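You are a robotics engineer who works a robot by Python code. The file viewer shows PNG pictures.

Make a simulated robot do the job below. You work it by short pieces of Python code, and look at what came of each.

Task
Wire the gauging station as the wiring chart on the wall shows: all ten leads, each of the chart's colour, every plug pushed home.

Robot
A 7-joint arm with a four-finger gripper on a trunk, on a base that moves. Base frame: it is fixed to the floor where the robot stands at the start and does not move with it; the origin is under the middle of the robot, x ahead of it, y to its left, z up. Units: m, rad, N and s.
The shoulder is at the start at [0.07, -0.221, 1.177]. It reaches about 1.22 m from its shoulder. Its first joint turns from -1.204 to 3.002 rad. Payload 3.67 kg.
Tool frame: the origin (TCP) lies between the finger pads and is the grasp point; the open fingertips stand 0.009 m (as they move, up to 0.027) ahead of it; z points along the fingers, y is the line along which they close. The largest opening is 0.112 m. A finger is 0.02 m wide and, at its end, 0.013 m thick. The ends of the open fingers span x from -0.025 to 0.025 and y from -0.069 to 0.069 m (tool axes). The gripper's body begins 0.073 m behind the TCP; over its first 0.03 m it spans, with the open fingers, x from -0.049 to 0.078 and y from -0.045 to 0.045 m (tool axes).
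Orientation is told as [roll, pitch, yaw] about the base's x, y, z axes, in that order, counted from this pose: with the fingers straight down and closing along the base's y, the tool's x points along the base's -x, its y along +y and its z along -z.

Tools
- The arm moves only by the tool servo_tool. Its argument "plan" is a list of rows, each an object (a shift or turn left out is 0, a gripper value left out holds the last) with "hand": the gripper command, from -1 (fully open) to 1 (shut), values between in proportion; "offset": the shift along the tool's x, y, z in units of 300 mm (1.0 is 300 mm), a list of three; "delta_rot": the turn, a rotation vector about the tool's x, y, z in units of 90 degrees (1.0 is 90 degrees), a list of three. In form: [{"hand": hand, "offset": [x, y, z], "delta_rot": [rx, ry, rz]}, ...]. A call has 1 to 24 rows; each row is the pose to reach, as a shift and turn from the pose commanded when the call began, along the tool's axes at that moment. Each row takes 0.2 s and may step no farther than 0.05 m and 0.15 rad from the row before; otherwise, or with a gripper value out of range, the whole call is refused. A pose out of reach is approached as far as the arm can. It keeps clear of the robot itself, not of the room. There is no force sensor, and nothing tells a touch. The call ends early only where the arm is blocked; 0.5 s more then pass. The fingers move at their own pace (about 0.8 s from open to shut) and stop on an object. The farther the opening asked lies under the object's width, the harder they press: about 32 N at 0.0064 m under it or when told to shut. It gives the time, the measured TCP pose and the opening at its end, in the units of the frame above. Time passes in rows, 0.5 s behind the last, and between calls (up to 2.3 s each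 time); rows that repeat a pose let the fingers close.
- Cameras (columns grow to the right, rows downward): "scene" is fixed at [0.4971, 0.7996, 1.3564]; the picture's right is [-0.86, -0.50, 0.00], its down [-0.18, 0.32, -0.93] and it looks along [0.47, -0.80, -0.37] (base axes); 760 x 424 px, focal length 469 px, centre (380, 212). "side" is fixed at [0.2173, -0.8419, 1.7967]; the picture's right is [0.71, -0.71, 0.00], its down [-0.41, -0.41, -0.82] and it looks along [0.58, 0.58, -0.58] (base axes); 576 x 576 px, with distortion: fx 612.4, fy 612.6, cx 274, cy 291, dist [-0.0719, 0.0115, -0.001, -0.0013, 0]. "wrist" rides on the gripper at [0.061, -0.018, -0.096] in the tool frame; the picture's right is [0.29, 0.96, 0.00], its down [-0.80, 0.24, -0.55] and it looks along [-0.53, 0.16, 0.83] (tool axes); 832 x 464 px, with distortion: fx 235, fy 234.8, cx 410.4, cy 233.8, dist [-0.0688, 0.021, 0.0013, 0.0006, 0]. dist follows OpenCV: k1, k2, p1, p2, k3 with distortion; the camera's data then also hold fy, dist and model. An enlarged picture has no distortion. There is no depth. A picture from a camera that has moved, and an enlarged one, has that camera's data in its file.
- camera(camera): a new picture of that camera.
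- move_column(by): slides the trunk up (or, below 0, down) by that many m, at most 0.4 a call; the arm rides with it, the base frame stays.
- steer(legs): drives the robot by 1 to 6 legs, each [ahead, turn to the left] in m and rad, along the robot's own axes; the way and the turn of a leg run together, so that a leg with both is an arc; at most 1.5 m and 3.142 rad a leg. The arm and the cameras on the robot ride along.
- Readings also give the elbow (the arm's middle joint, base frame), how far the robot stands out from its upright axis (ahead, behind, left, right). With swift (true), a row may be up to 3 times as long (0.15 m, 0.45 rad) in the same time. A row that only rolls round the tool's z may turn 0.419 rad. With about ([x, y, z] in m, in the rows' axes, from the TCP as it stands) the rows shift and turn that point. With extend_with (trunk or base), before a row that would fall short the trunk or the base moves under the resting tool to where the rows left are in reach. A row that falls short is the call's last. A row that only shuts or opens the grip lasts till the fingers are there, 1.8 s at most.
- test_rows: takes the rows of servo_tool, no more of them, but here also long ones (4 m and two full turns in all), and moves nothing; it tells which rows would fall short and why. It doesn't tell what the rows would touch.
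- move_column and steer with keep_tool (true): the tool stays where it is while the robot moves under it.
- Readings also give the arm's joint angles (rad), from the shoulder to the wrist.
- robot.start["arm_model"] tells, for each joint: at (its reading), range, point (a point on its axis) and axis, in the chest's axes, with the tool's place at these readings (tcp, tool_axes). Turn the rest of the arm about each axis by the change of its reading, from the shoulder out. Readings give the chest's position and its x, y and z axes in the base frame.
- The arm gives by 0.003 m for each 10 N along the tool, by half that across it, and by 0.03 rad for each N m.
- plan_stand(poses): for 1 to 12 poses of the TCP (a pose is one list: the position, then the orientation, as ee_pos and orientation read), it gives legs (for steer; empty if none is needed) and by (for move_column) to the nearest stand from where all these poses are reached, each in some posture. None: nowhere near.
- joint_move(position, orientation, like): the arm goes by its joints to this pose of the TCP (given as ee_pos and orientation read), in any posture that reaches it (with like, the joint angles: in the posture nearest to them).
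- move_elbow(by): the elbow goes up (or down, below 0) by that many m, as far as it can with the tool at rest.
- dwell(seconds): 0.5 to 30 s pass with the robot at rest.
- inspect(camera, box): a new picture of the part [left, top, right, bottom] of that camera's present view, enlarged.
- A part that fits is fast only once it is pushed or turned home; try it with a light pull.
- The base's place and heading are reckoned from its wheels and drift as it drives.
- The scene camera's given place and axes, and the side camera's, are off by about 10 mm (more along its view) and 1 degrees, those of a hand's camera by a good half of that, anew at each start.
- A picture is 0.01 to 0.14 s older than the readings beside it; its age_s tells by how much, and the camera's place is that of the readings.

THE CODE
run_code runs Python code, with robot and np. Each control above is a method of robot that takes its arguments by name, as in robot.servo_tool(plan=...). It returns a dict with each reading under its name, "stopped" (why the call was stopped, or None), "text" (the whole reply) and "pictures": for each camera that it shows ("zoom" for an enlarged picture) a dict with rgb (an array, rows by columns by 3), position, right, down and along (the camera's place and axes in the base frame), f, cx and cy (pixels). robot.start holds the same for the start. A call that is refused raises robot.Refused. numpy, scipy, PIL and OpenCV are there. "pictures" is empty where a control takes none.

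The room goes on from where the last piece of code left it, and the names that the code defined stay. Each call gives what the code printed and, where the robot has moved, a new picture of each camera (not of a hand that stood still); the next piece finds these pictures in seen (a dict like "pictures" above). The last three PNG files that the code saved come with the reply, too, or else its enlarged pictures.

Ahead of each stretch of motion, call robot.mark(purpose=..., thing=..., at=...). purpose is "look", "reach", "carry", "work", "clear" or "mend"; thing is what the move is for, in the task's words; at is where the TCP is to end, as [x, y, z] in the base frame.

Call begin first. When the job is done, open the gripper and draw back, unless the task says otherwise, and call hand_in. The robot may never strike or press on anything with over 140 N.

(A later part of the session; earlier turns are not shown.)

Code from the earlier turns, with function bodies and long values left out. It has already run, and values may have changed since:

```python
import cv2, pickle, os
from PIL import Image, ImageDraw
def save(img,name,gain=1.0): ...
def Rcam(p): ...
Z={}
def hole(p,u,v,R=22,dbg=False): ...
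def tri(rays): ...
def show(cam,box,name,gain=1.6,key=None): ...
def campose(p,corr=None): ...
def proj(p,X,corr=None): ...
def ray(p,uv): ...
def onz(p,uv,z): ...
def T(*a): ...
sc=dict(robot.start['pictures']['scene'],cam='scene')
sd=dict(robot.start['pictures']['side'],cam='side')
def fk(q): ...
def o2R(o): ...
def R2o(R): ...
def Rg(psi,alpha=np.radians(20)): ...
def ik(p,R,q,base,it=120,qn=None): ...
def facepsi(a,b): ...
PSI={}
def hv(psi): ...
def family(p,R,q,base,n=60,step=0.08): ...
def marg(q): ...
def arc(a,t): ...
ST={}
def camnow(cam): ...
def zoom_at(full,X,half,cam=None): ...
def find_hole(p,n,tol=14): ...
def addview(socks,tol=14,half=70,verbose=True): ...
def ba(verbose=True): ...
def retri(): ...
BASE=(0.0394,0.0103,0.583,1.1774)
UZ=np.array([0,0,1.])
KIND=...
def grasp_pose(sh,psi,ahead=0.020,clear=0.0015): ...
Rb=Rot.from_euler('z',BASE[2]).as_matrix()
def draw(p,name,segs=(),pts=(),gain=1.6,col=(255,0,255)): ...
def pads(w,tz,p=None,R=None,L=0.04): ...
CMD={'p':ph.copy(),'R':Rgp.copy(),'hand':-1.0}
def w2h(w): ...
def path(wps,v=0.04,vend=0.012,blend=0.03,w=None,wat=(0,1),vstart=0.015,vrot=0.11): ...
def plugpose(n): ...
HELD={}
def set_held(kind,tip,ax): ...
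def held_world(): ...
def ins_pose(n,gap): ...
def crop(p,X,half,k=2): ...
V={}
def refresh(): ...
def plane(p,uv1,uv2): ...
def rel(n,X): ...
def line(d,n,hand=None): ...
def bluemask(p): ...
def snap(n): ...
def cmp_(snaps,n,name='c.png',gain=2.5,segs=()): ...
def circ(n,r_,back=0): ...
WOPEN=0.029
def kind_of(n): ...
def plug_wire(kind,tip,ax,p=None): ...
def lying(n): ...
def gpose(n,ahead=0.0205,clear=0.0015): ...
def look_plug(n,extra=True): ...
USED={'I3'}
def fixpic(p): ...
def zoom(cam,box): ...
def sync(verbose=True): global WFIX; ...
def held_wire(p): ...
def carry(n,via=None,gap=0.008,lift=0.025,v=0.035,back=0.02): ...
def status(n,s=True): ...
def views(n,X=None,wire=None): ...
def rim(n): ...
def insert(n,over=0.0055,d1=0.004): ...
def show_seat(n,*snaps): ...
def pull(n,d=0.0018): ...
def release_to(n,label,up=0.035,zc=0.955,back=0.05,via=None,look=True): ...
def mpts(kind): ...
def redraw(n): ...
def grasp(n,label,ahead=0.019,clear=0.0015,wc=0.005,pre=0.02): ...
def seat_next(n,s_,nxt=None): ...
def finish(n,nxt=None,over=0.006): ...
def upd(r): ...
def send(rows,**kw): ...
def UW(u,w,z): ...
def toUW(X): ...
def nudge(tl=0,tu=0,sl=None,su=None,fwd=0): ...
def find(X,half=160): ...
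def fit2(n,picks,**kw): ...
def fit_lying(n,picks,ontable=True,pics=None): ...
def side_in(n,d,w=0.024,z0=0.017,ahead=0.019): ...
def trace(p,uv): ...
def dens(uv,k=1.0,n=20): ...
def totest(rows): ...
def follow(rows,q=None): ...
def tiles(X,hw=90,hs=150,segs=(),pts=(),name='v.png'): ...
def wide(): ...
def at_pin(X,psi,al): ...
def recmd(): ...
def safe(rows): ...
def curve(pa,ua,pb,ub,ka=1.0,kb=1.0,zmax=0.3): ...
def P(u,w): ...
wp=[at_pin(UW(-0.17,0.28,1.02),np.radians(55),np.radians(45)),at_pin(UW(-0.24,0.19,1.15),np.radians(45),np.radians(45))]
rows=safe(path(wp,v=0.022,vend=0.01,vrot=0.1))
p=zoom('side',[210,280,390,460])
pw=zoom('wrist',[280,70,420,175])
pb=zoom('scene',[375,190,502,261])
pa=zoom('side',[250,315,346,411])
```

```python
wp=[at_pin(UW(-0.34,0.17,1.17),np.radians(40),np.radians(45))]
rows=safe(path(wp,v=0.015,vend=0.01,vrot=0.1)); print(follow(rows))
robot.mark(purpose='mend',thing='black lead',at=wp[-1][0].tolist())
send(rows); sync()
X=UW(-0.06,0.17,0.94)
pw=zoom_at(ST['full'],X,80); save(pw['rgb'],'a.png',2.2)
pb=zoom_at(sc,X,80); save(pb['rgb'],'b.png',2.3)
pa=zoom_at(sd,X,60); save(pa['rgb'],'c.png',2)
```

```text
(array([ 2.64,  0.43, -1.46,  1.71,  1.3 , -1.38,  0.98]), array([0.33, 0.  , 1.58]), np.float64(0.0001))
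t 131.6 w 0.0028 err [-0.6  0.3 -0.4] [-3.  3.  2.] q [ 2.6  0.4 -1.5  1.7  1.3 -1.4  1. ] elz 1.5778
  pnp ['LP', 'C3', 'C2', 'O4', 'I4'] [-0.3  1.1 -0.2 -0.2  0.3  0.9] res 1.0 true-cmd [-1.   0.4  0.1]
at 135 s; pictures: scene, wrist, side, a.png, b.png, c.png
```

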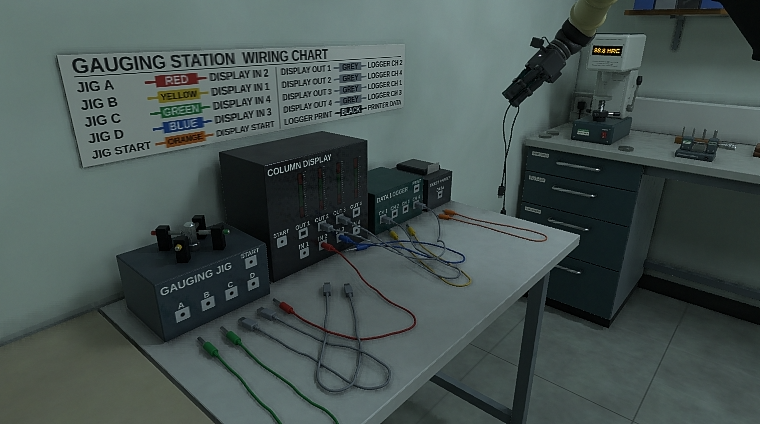

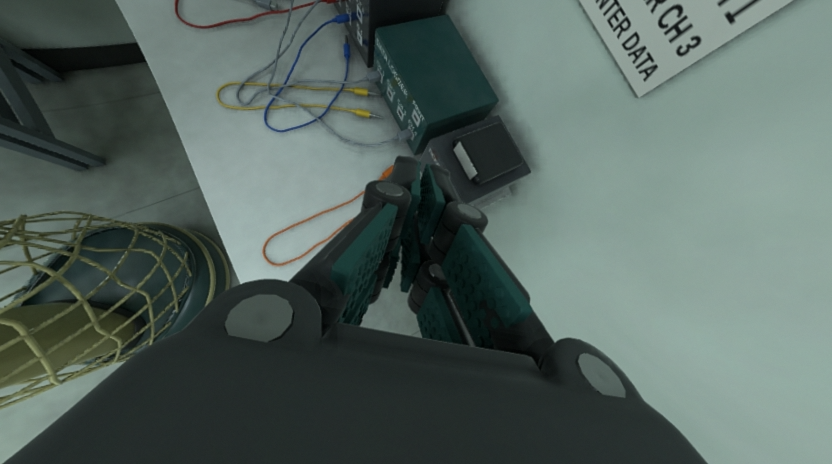

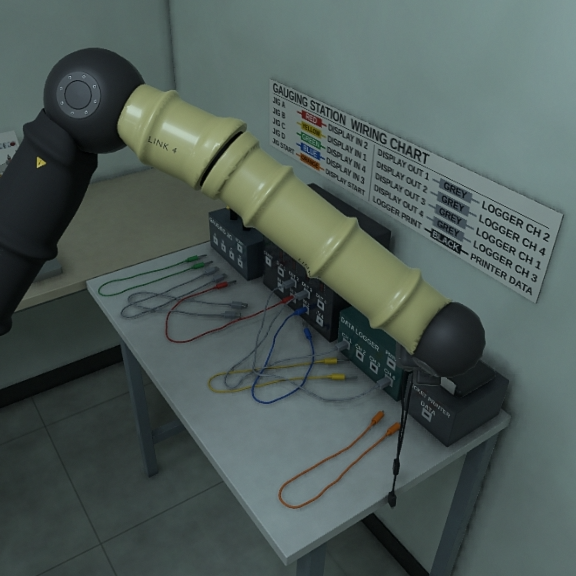

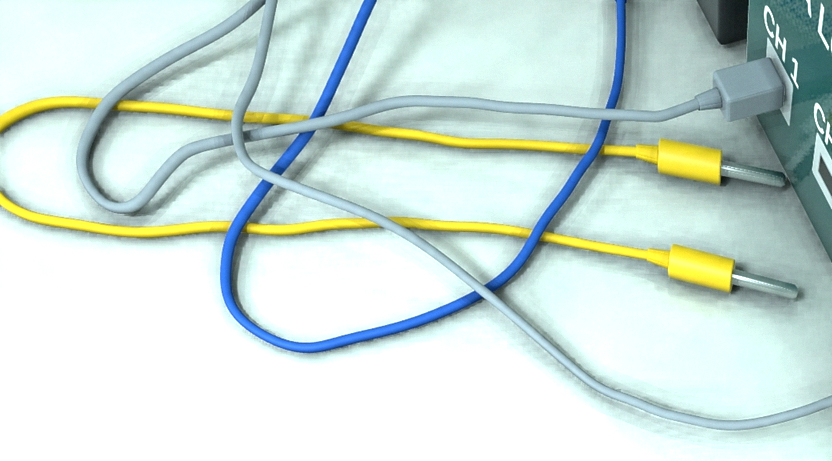

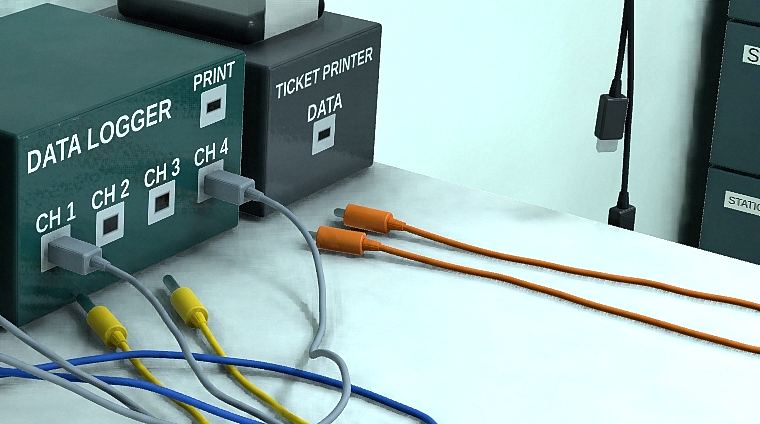

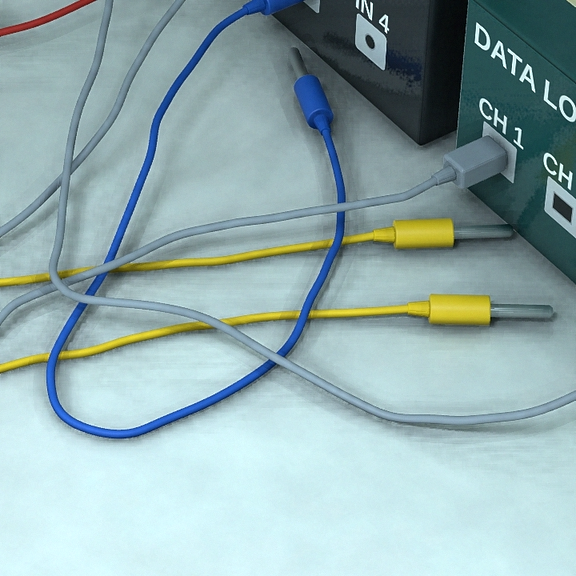

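```python
USED|={'I2','O2','O3','C1','C4'}
for u_,w_ in[(-0.14,0.2),(-0.14,0.27),(-0.28,0.2)]:
    for hd in(-50,-10,30,70):
        p_,R_=grasp_pose(UW(u_,w_,0.856),np.radians(hd)); 
        f=[a for s_ in([2.3,1.2,0,2,0,1.2,2.2],[2.5,1.0,-0.5,2,1.0,-1.0,0.8]) for a in family(p_,R_,s_,BASE,n=30,step=0.12) if a[1][2]>1.08]
        if f: q,el=max(f,key=lambda a:marg(a[0])); print(u_,w_,hd,q.round(1),el.round(2),round(marg(q),2))
        else: print(u_,w_,hd,'none')
find(tri([ray(sc,(503,200)),ray(sd,(395,482))]),half=200)
```

```text
-0.14 0.2 -50 [ 2.4  1.  -0.1  2.2  0.7  1.7  2.7] [ 0.64 -0.38  1.35] 0.28
-0.14 0.2 -10 [ 2.7  1.  -0.6  2.3 -0.2  1.3  2.7] [ 0.58 -0.43  1.41] 0.19
-0.14 0.2 30 [ 2.5  0.8 -0.9  2.1  2.  -1.3  0.1] [ 0.62 -0.35  1.43] 0.4
-0.14 0.2 70 [ 2.4  0.9 -0.9  1.7  1.3 -1.5  0.3] [ 0.64 -0.36  1.39] 0.54
-0.14 0.27 -50 [ 2.4  1.  -0.   2.3  0.7  1.8  2.8] [ 0.64 -0.39  1.34] 0.18
-0.14 0.27 -10 [ 2.8  1.1 -0.8  2.5 -0.2  1.4  2.6] [ 0.55 -0.48  1.38] 0.06
-0.14 0.27 30 [ 2.7  0.9 -1.   2.3  2.  -1.3 -0.1] [ 0.58 -0.4   1.44] 0.26
-0.14 0.27 70 [ 2.4  0.9 -1.   1.9  1.3 -1.5  0.2] [ 0.63 -0.36  1.41] 0.53
-0.28 0.2 -50 [ 2.7  1.1 -0.6  2.2  0.5  1.5  2.7] [ 0.58 -0.45  1.39] 0.23
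-0.28 0.2 -10 [ 2.7  0.9 -1.   2.2  2.7 -1.3 -0.1] [ 0.57 -0.42  1.44] 0.16
-0.28 0.2 30 [ 2.5  0.9 -1.1  2.   1.9 -1.5  0.3] [ 0.62 -0.38  1.4 ] 0.5
-0.28 0.2 70 [ 2.5  1.  -1.1  1.5  1.1 -1.6  0.4] [ 0.6  -0.44  1.36] 0.43
at 135 s; pictures: c.png
```

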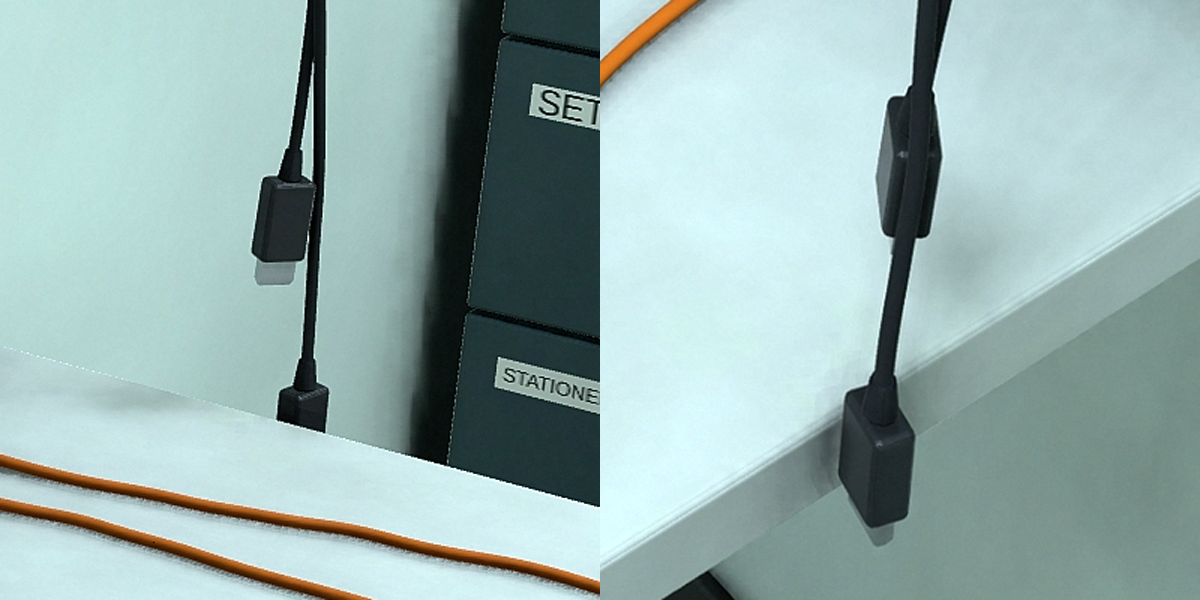

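```python
def try_(wp,**kw):
    rows=path(wp,**kw); t=robot.test_rows(plan=totest(rows[::max(1,int(np.ceil(len(rows)/23)))]+rows[-1:]))['text']; print(len(rows),follow(rows),t[:110]); return rows if 'every row' in t else None
A45=np.radians(45); r_=np.radians
wp1=[at_pin(UW(-0.345,0.17,1.245),r_(42),A45),at_pin(UW(-0.25,0.16,1.255),r_(50),A45),at_pin(UW(-0.155,0.15,1.225),r_(58),A45)]
wp2=[at_pin(UW(-0.15,0.18,1.19),r_(60),A45),at_pin(UW(-0.115,0.33,1.06),r_(62),A45),at_pin(UW(-0.09,0.45,0.90),r_(65),A45)]
a=try_(wp1+wp2,v=0.03,vend=0.01,vrot=0.1)
if a:
    robot.mark(purpose='carry',thing='black lead',at=wp2[-1][0].tolist())
    send(path(wp1,v=0.025,vend=0.006,vrot=0.1))
    find(UW(-0.155,0.15,0.92),half=200)
```

```text
27 (array([ 2.5 ,  0.44, -1.05,  2.46,  1.54, -1.14, -0.02]), array([0.05, 0.  , 1.53]), np.float64(0.0)) every row is in reach
t 138.1 w 0.0028 err [-0.7  0.4 -2.4] [-4.  4. -4.] q [ 2.6  0.2 -1.3  1.7  1.2 -1.5  1. ] elz 1.5982
at 139 s; pictures: scene, wrist, side, c.png
```

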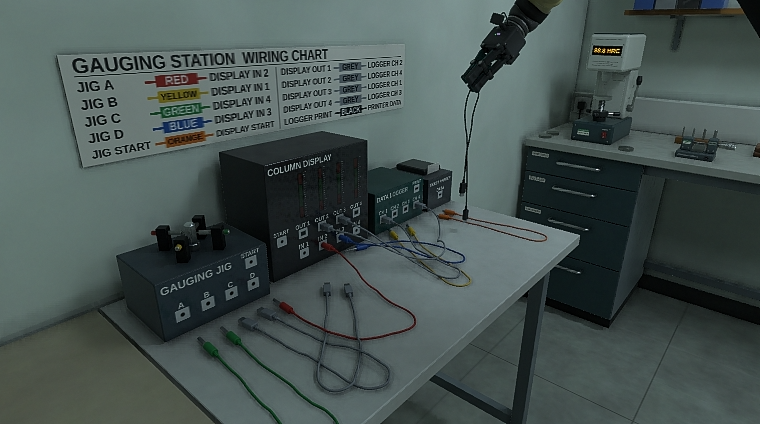

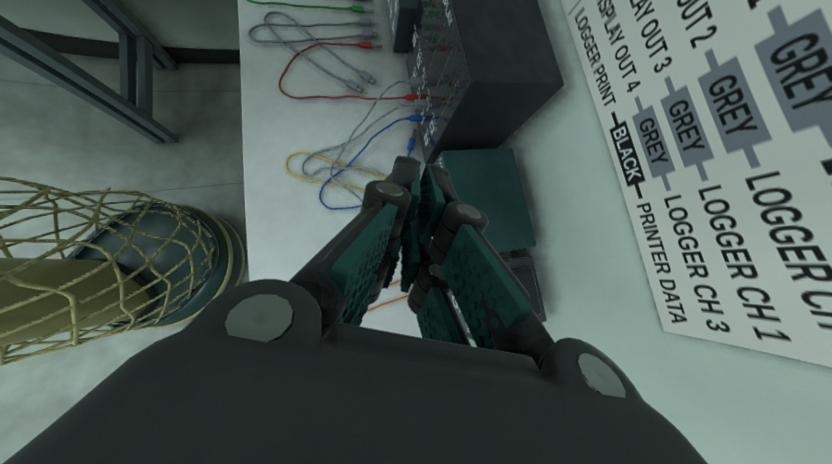

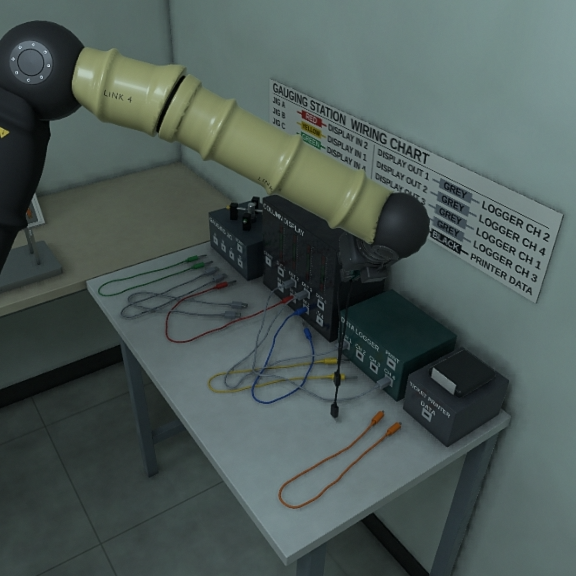

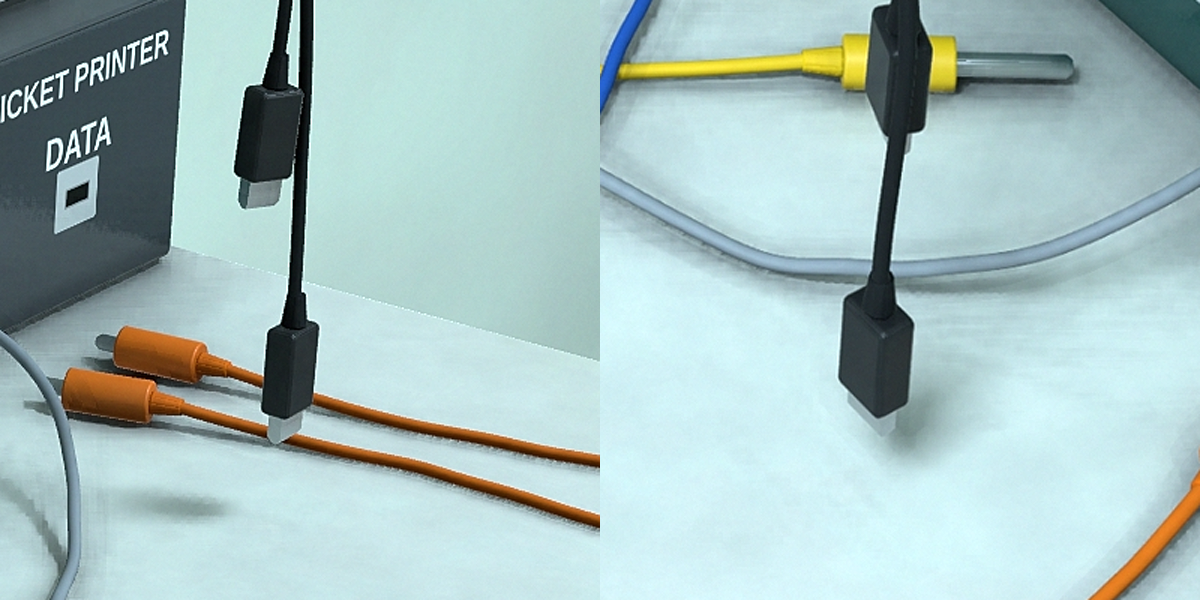

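```python
send(safe(path(wp2,v=0.025,vend=0.01,vrot=0.1)))
find(UW(-0.135,0.22,0.86),half=210); sync()
pw=zoom_at(ST['full'],UW(-0.135,0.24,0.86),110); save(pw['rgb'],'a.png',1.8)
```

```text
t 144.5 w 0.0028 err [-2.3  0.8 -0.2] [-3.  1. -7.] q [ 2.5  0.4 -1.1  2.5  1.5 -1.2 -0. ] elz 1.5319
  pnp ['I4'] [ 0.3 -1.3  0.5 -0.1 -0.3 -0.5] res 0.1 true-cmd [-1.5 -0.1  0.2]
at 145 s; pictures: scene, wrist, side, c.png, a.png
```

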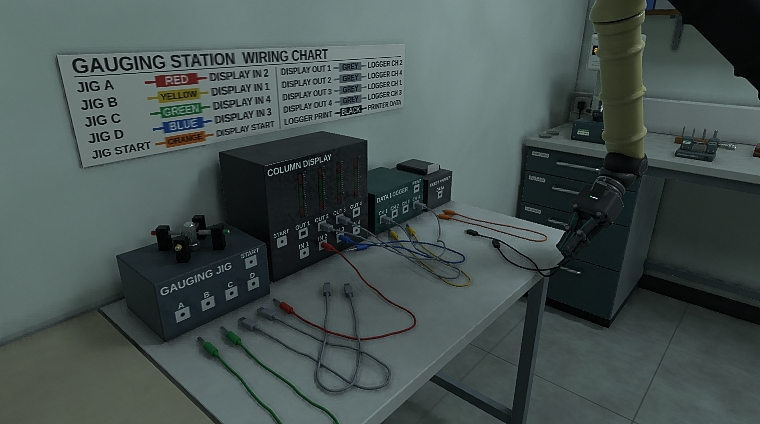

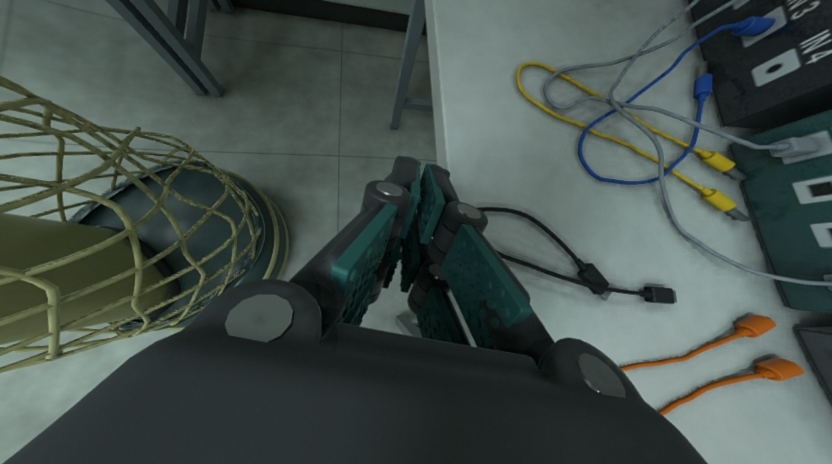

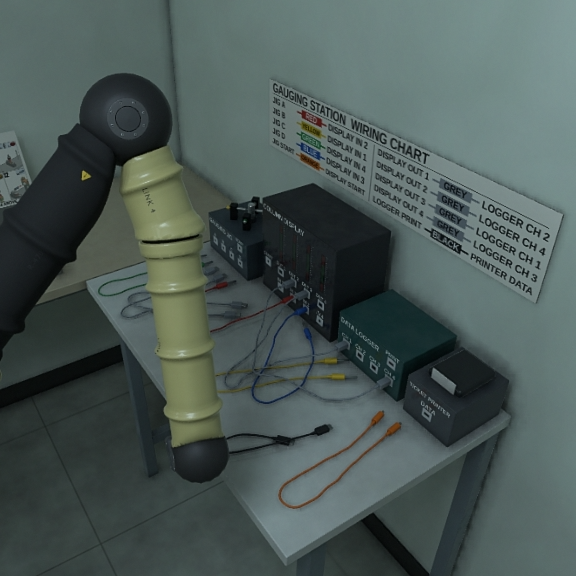

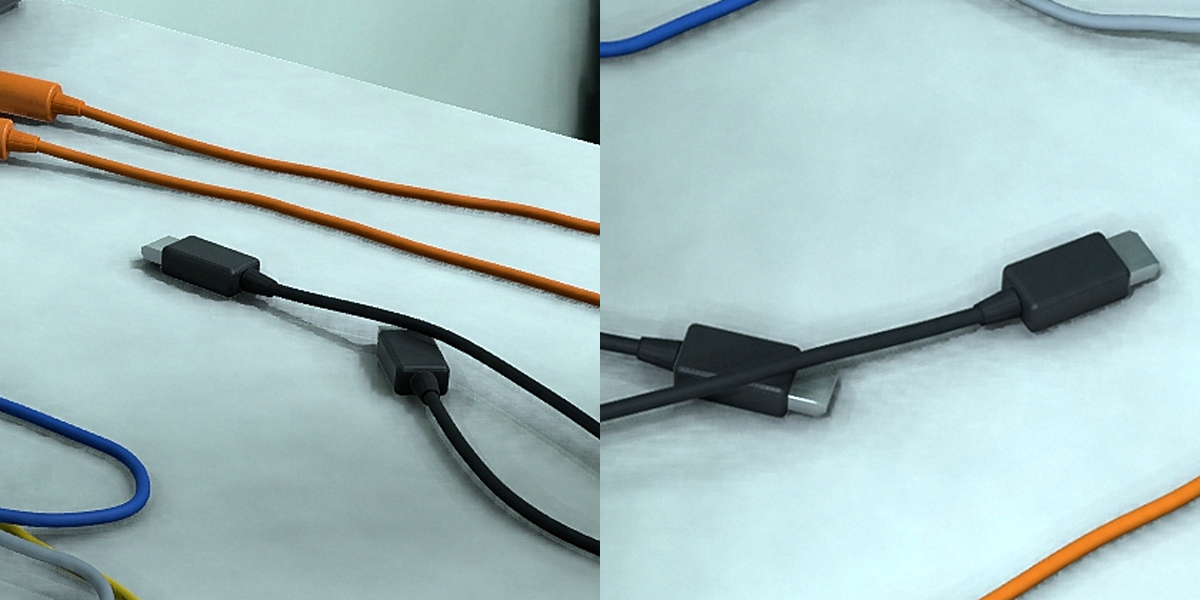

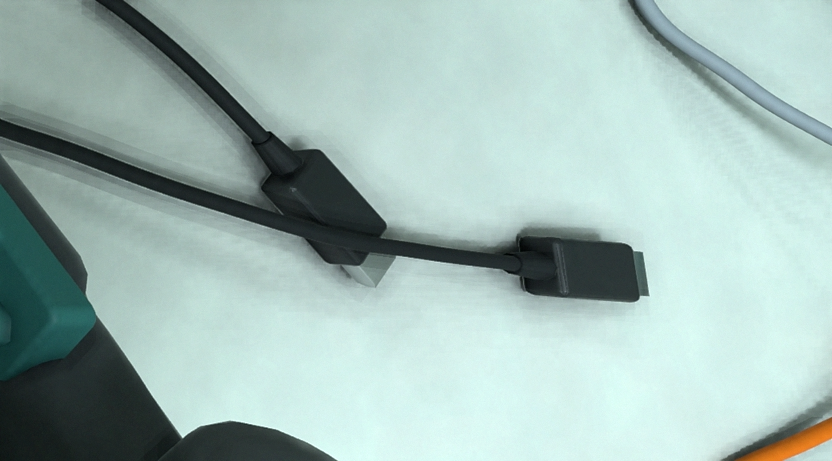

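```python
tgt=UW(-0.12,0.36,1.09)
robot.mark(purpose='clear',thing='black lead',at=tgt.tolist())
first=[(CMD['p'],CMD['R'],w2h(WOPEN))]; h0=CMD['hand']; CMD['hand']=w2h(WOPEN)
rows=path([(CMD['p']+0.06*UZ,CMD['R']),(tgt,CMD['R'])],v=0.04,vend=0.015); CMD['hand']=h0
send(safe(first+rows))
find(UW(-0.14,0.20,0.856),half=150)
```

```text
t 147.2 w 0.0288 err [-1.8  1.9 -0.9] [-3.  3.  2.] q [ 2.6  0.2 -1.2  2.3  1.3 -1.3  0.5] elz 1.6093
at 147 s; pictures: scene, wrist, side, c.png
```

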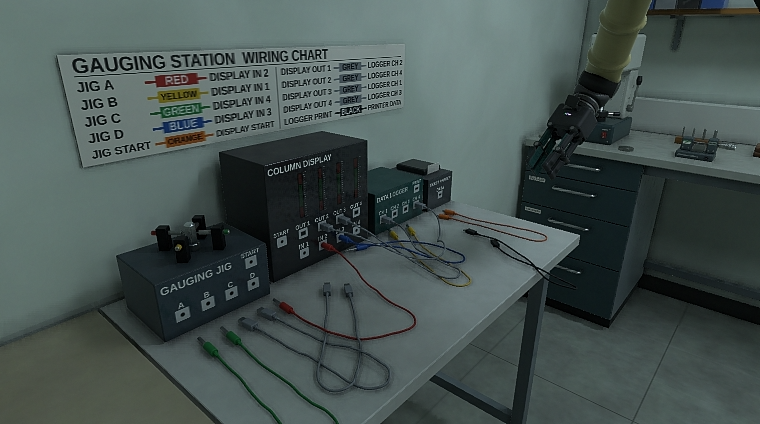

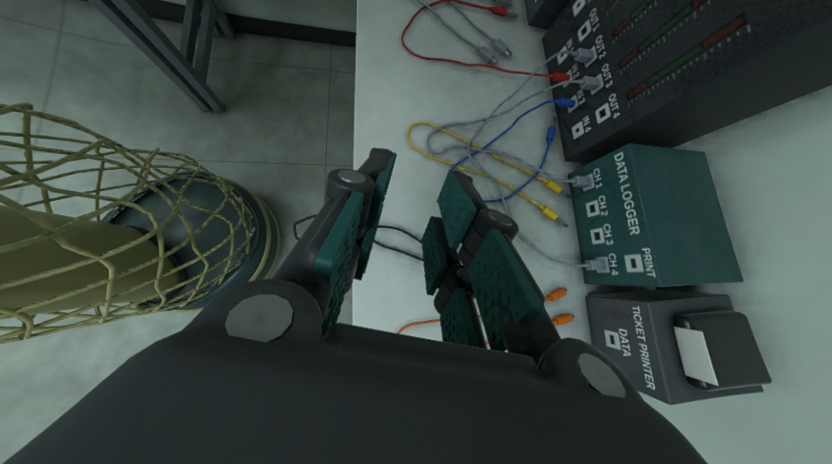

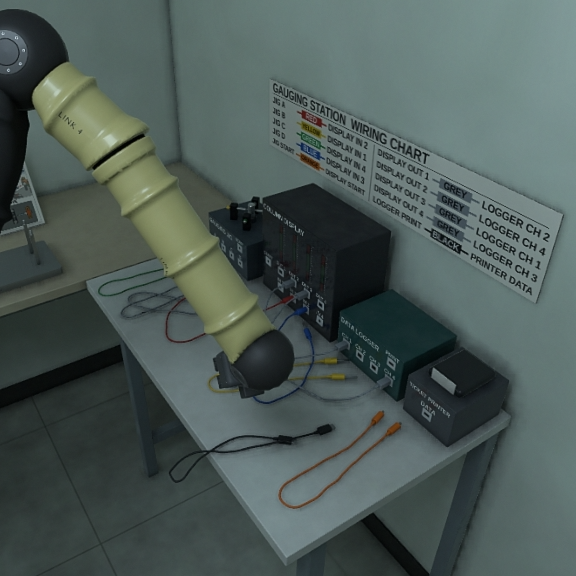

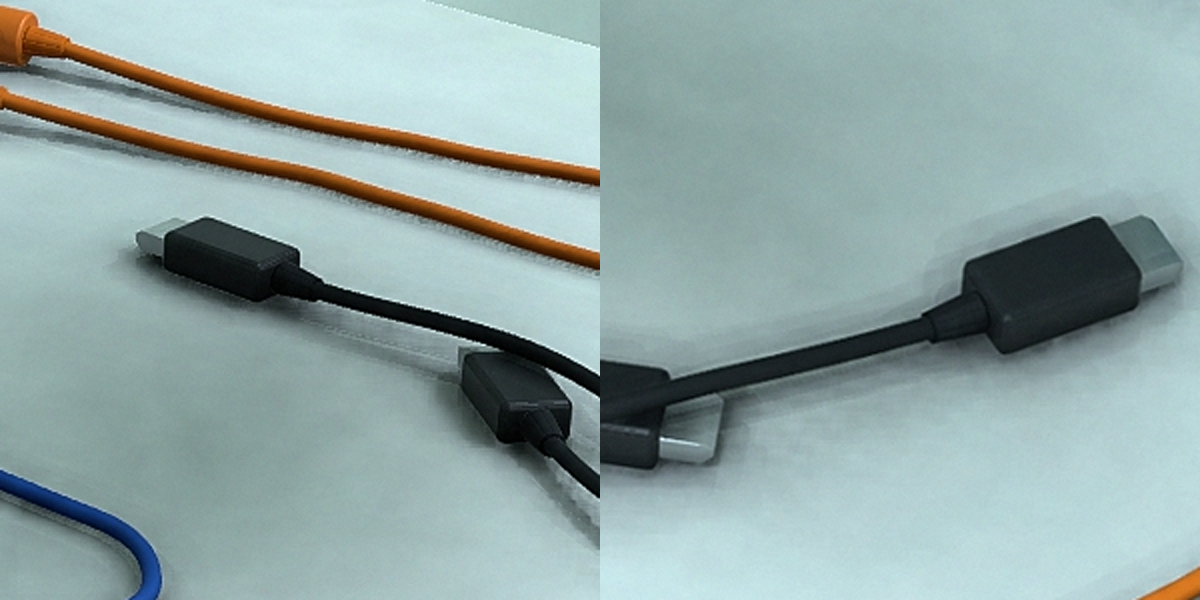

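```python
KIND['black'].update(pin=0.0095,body=0.028,w=0.016,h=0.0055,shell=(0.006,0.0023))
fit_lying('black2',[('s','tl',139,231),('s','tr',176,218),('s','e',320,290),('d','tl',1139,216),('d','tr',1176,254),('d','e',927,326)])
t,ax=lying('black2'); out=Image.new('RGB',(1200,600))
for i,k in enumerate('sd'): out.paste(draw(V[k],None,segs=plug_wire('black',t,ax,V[k]),gain=2),(600*i,0))
out.save('c.png')
pg,Rq=gpose('black2'); ph=pg+0.13*UZ
f=[a for a in family(ph,Rq,[2.5,1.1,-0.2,2.2,0,1.3,2.5],BASE,n=30,step=0.1) if a[1][2]>1.15]
qh,el=max(f,key=lambda a:marg(a[0])); print(qh,el)
q0=np.array(ST['joint angles'])
for s_ in np.linspace(0,1,9):
    t_,R_,pts,_=fk(q0+s_*(qh-q0)); print(toUW(Rb@t_+[BASE[0],BASE[1],BASE[3]]).round(3))
```

```text
black2 tip [ 0.8963 -0.322   0.8545] uw [-0.1533  0.1538] yaw,pitch [-18.5  -2.9] max res 4.6 zc 0.0066
[ 2.8026  0.6415 -0.6708  2.345   0.1269  1.1248  2.8747] [ 0.5351 -0.3222  1.5482]
[-0.121  0.362  1.091]
[-0.151  0.379  1.026]
[-0.184  0.388  0.976]
[-0.214  0.382  0.942]
[-0.234  0.359  0.923]
[-0.238  0.321  0.919]
[-0.223  0.275  0.932]
[-0.19   0.231  0.964]
[-0.147  0.2    1.013]
at 147 s; pictures: c.png
```

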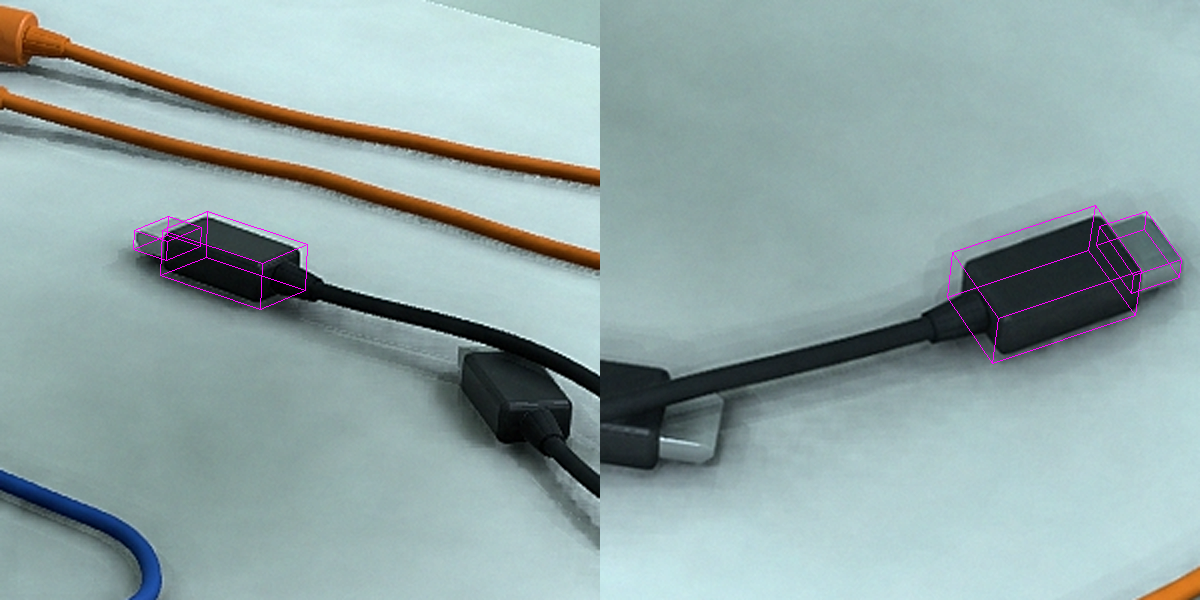

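```python
KIND['black'].update(pin=0.0085,body=0.026,w=0.0155,h=0.005,shell=(0.006,0.0023))
fit_lying('black2',[('s','tl',139,231),('s','tr',176,218),('s','e',320,290),('d','tl',1139,216),('d','tr',1176,254),('d','e',927,326)])
pg,Rq=gpose('black2')
robot.mark(purpose='reach',thing='black lead',at=pg.tolist())
for up in(0.12,0.16,0.2):
    ph=pg+up*UZ
    qh,e,el=ik(ph,Rq,[2.75,1.0,-0.4,2.33,0.1,1.25,2.45],BASE); print(qh,e,el)
    try:
        r=upd(robot.joint_move(position=ph.tolist(),orientation=R2o(Rq).tolist(),like=qh.tolist())); print(r['text'][:260]); CMD.update(p=ph.copy(),R=Rq.copy()); break
    except robot.Refused as ex: print('refused',ex)
else: raise RuntimeError
send(safe(path([(pg+0.035*UZ,Rq)],v=0.035,vend=0.01))); look_plug('black2')
```

```text
black2 tip [ 0.8954 -0.3216  0.8548] uw [-0.1531  0.1548] yaw,pitch [-17.9  -1.8] max res 2.1 zc 0.0064
[ 2.9571  0.8183 -0.6785  2.3408  0.13    1.165   2.6435] 1.2854735826795578e-05 [ 0.5122 -0.4163  1.5053]
time: 153.0
ee_pos: [0.8524, -0.308, 1.0036]
orientation: [0.003, 1.216, 2.83]
width: 0.0288
joint angles: [2.939, 0.796, -0.679, 2.342, 0.129, 1.154, 2.669]
elbow: [0.5131, -0.4063, 1.5118]
trunk travel left (down, up): [-0.625, 0.215]
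robot x, y, heading: [0
t 154.5 w 0.0288 err [-0.7 -0.3  0. ] [0. 5. 1.] q [ 2.7  0.9 -0.6  2.3  0.   1.3  2.7] elz 1.4401
  pnp ['LP', 'C3', 'C2', 'PD'] [ 1.   1.5  1.4  0.1 -0.3  0.2] res 1.1 true-cmd [-0.1  0.3  0.3]
at 155 s; pictures: scene, wrist, side, v.png
```

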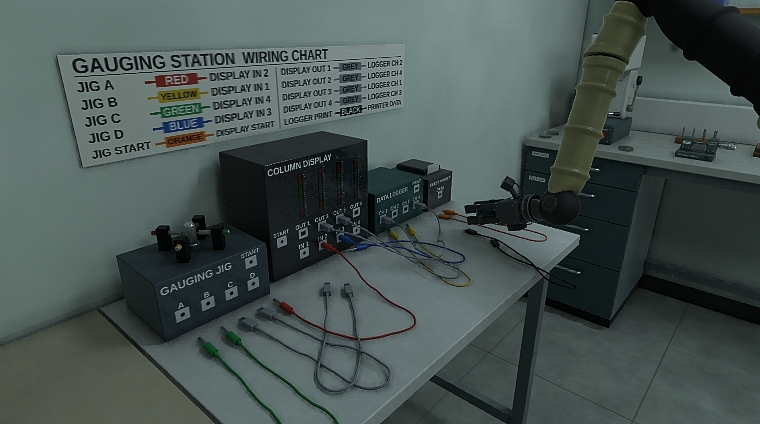

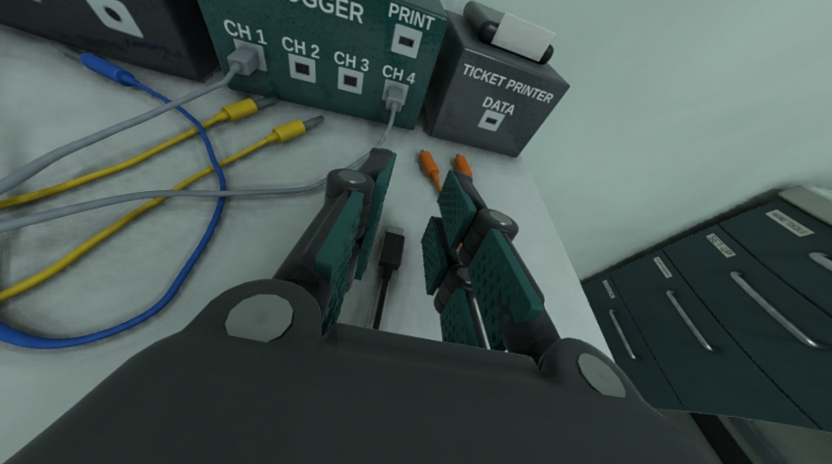

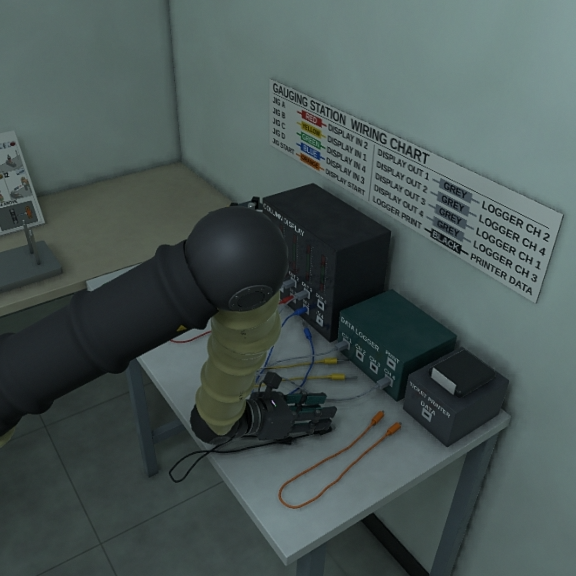

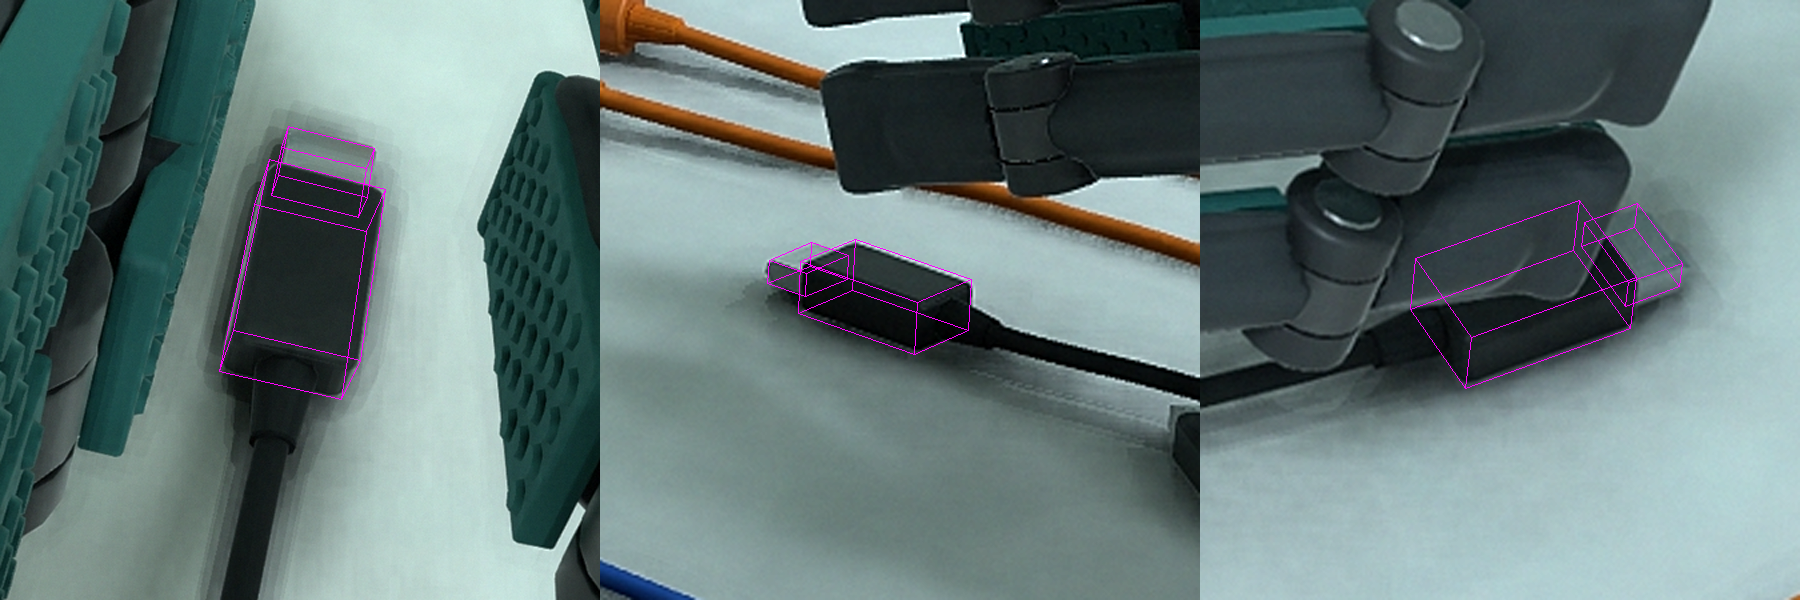

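```python
KIND['black']['h']=0.0055
def carry(n,via=None,gap=0.008,lift=0.025,v=0.035,back=0.02):
    pi_,Ri=ins_pose(n,gap)
    robot.mark(purpose='carry',thing=HELD['label'],at=pi_.tolist())
    wp=[(CMD['p']+lift*UZ,CMD['R'])]+(via or [])+[(pi_-back*hv(PSI[n]),Ri),(pi_,Ri)]
    send(safe(path(wp,v=v,vend=0.005,blend=0.02))); views(n,wire=held_wire); status(n,False)
# the printer's own heading, from its front edges
pa=zoom('side',[395,365,495,465]); pb=zoom('scene',[400,160,527,231]); save(pa['rgb'],'a.png',2); save(pb['rgb'],'b.png',2)
print(T((Z['sc_log'],(470,90)),(Z['sd_log'],(384,260))))
Xl=T((Z['sc_log'],(470,90)),(Z['sd_log'],(384,260)))[0]; Xr=onz(Z['sc_log'],(611,37),Xl[2]); print(Xl,Xr,np.degrees(np.arctan2(*(Xl-Xr)[[1,0]]))-90)
grasp('black2','black lead',ahead=0.019,clear=0.0018)
carry('PD',lift=0.045,back=0.03)
```

```text
(array([ 1.038 , -0.3904,  0.9517]), np.float64(0.5))
[ 1.038  -0.3904  0.9517] [ 1.0153 -0.5111  0.9517] -10.640816741859211
t 156.2 w 0.0166 err [-0.1  0.3  1. ] [1. 6. 3.] q [ 2.7  1.  -0.5  2.2  0.   1.3  2.7] elz 1.404
  pnp ['C3', 'C2', 'PD'] [ 1.4  0.4  0.3  1.1 -0.3  0.2] res 1.4 true-cmd [-0.8  0.6  0.7]
  held {'kind': 'black', 'tip': array([-0.0119,  0.    ,  0.052 ]), 'ax': array([0.316 , 0.    , 0.9488]), 'label': 'black lead'}
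t 159.7 w 0.0166 err [-2.2  1.   1.7] [ 2. -2.  3.] q [ 2.8  1.  -0.8  1.9 -0.3  0.9  2.9] elz 1.4305
  pnp ['LP', 'C3'] [-0.2  1.3  0.8 -0.3 -0.1  0.1] res 0.3 true-cmd [-3.   1.9  2.2]
  tip in,left,up mm [-11.2   1.4   2.4] axis left,up deg [0.2 0.2] lag [-3.3  1.3  2.2]
at 160 s; pictures: scene, wrist, side, a.png, b.png, v.png
```

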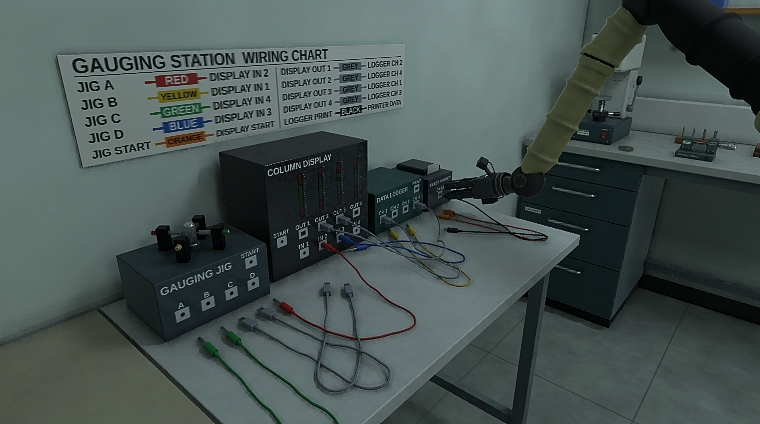

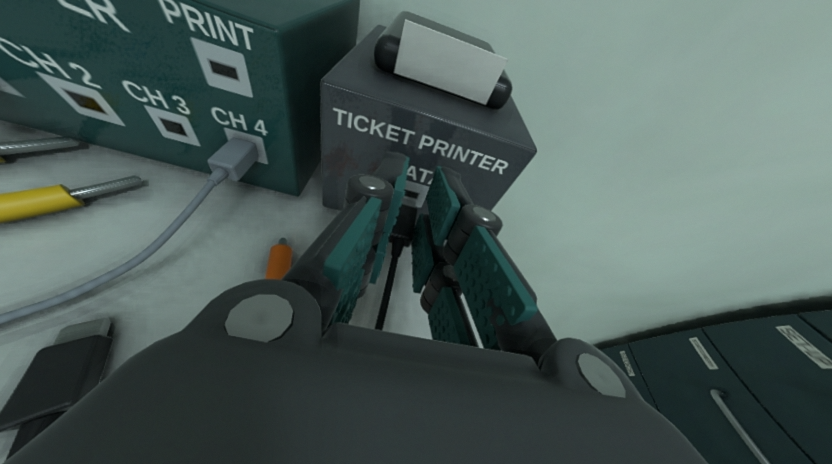

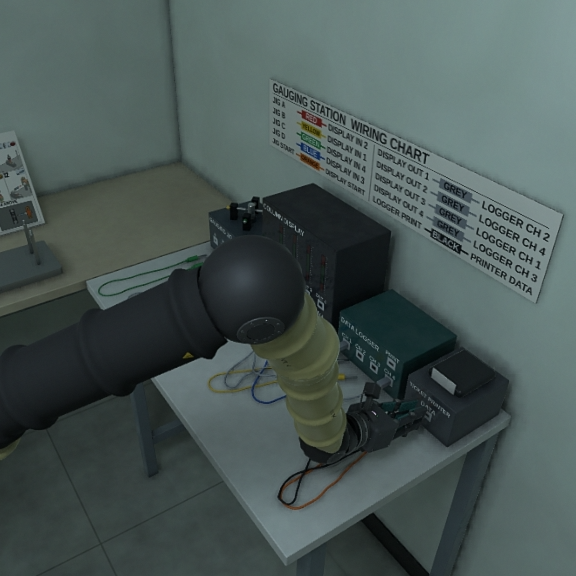

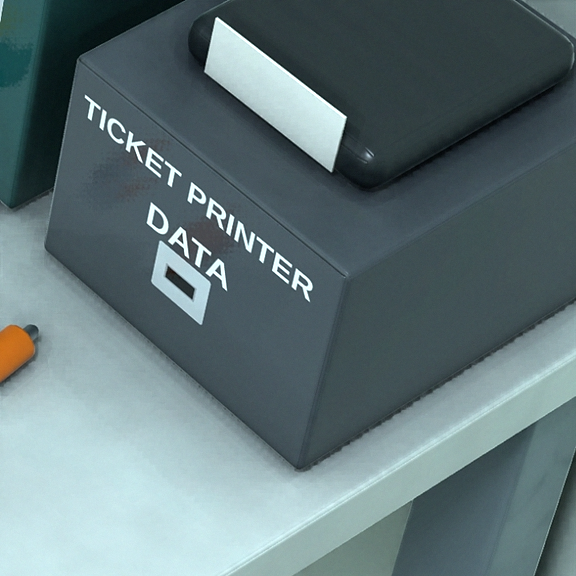

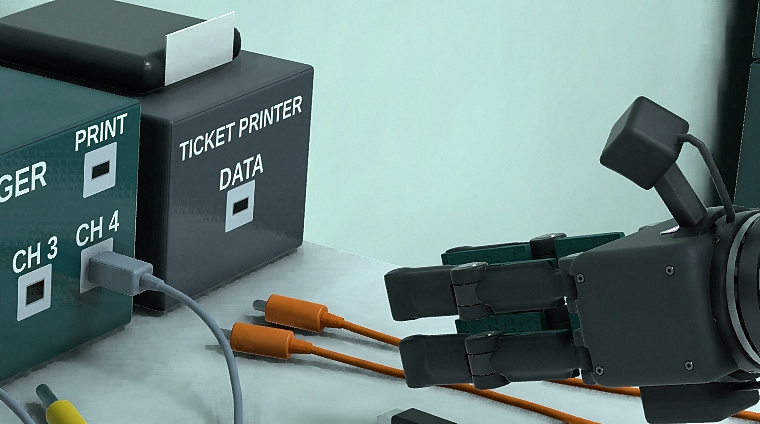

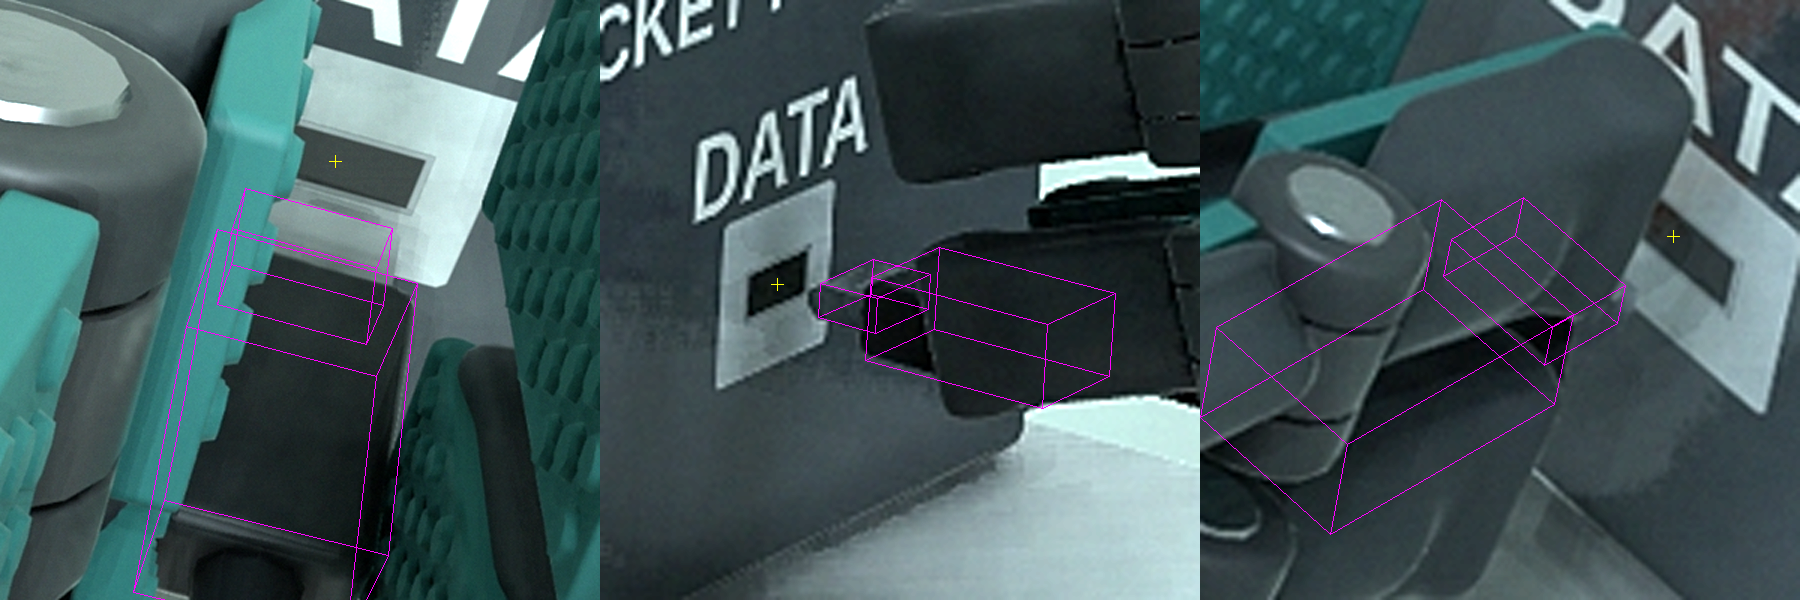

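```python
def lineup(n,gap=0.0035):
    h=hv(PSI[n]); lf=np.cross(UZ,h); tip,ax=held_world(); e=rel(n,tip)/1000
    robot.mark(purpose='carry',thing=HELD['label'],at=(CMD['p']-(e[0]+gap)*h).tolist())
    send(line(-e[1]*lf-e[2]*UZ-(e[0]+gap)*h,2)); views(n,wire=held_wire); status(n,False)
nudge(0,-0.2); lineup('PD')
```

```text
t 161.0 w 0.0166 err [-1.3 -0.9 -1.1] [3. 1. 3.] q [ 2.8  1.  -0.8  1.9 -0.3  0.9  2.9] elz 1.4211
  pnp ['LP'] [-0.2  0.9  0.3  0.1 -0.   0.1] res 0.0 true-cmd [-1.8  0.2 -0.1]
  tip in,left,up mm [-2.1 -1.2 -2.5] axis left,up deg [ 0.3 -0. ] lag [-1.8 -0.1 -0.1]
at 161 s; pictures: scene, wrist, side, v.png
```

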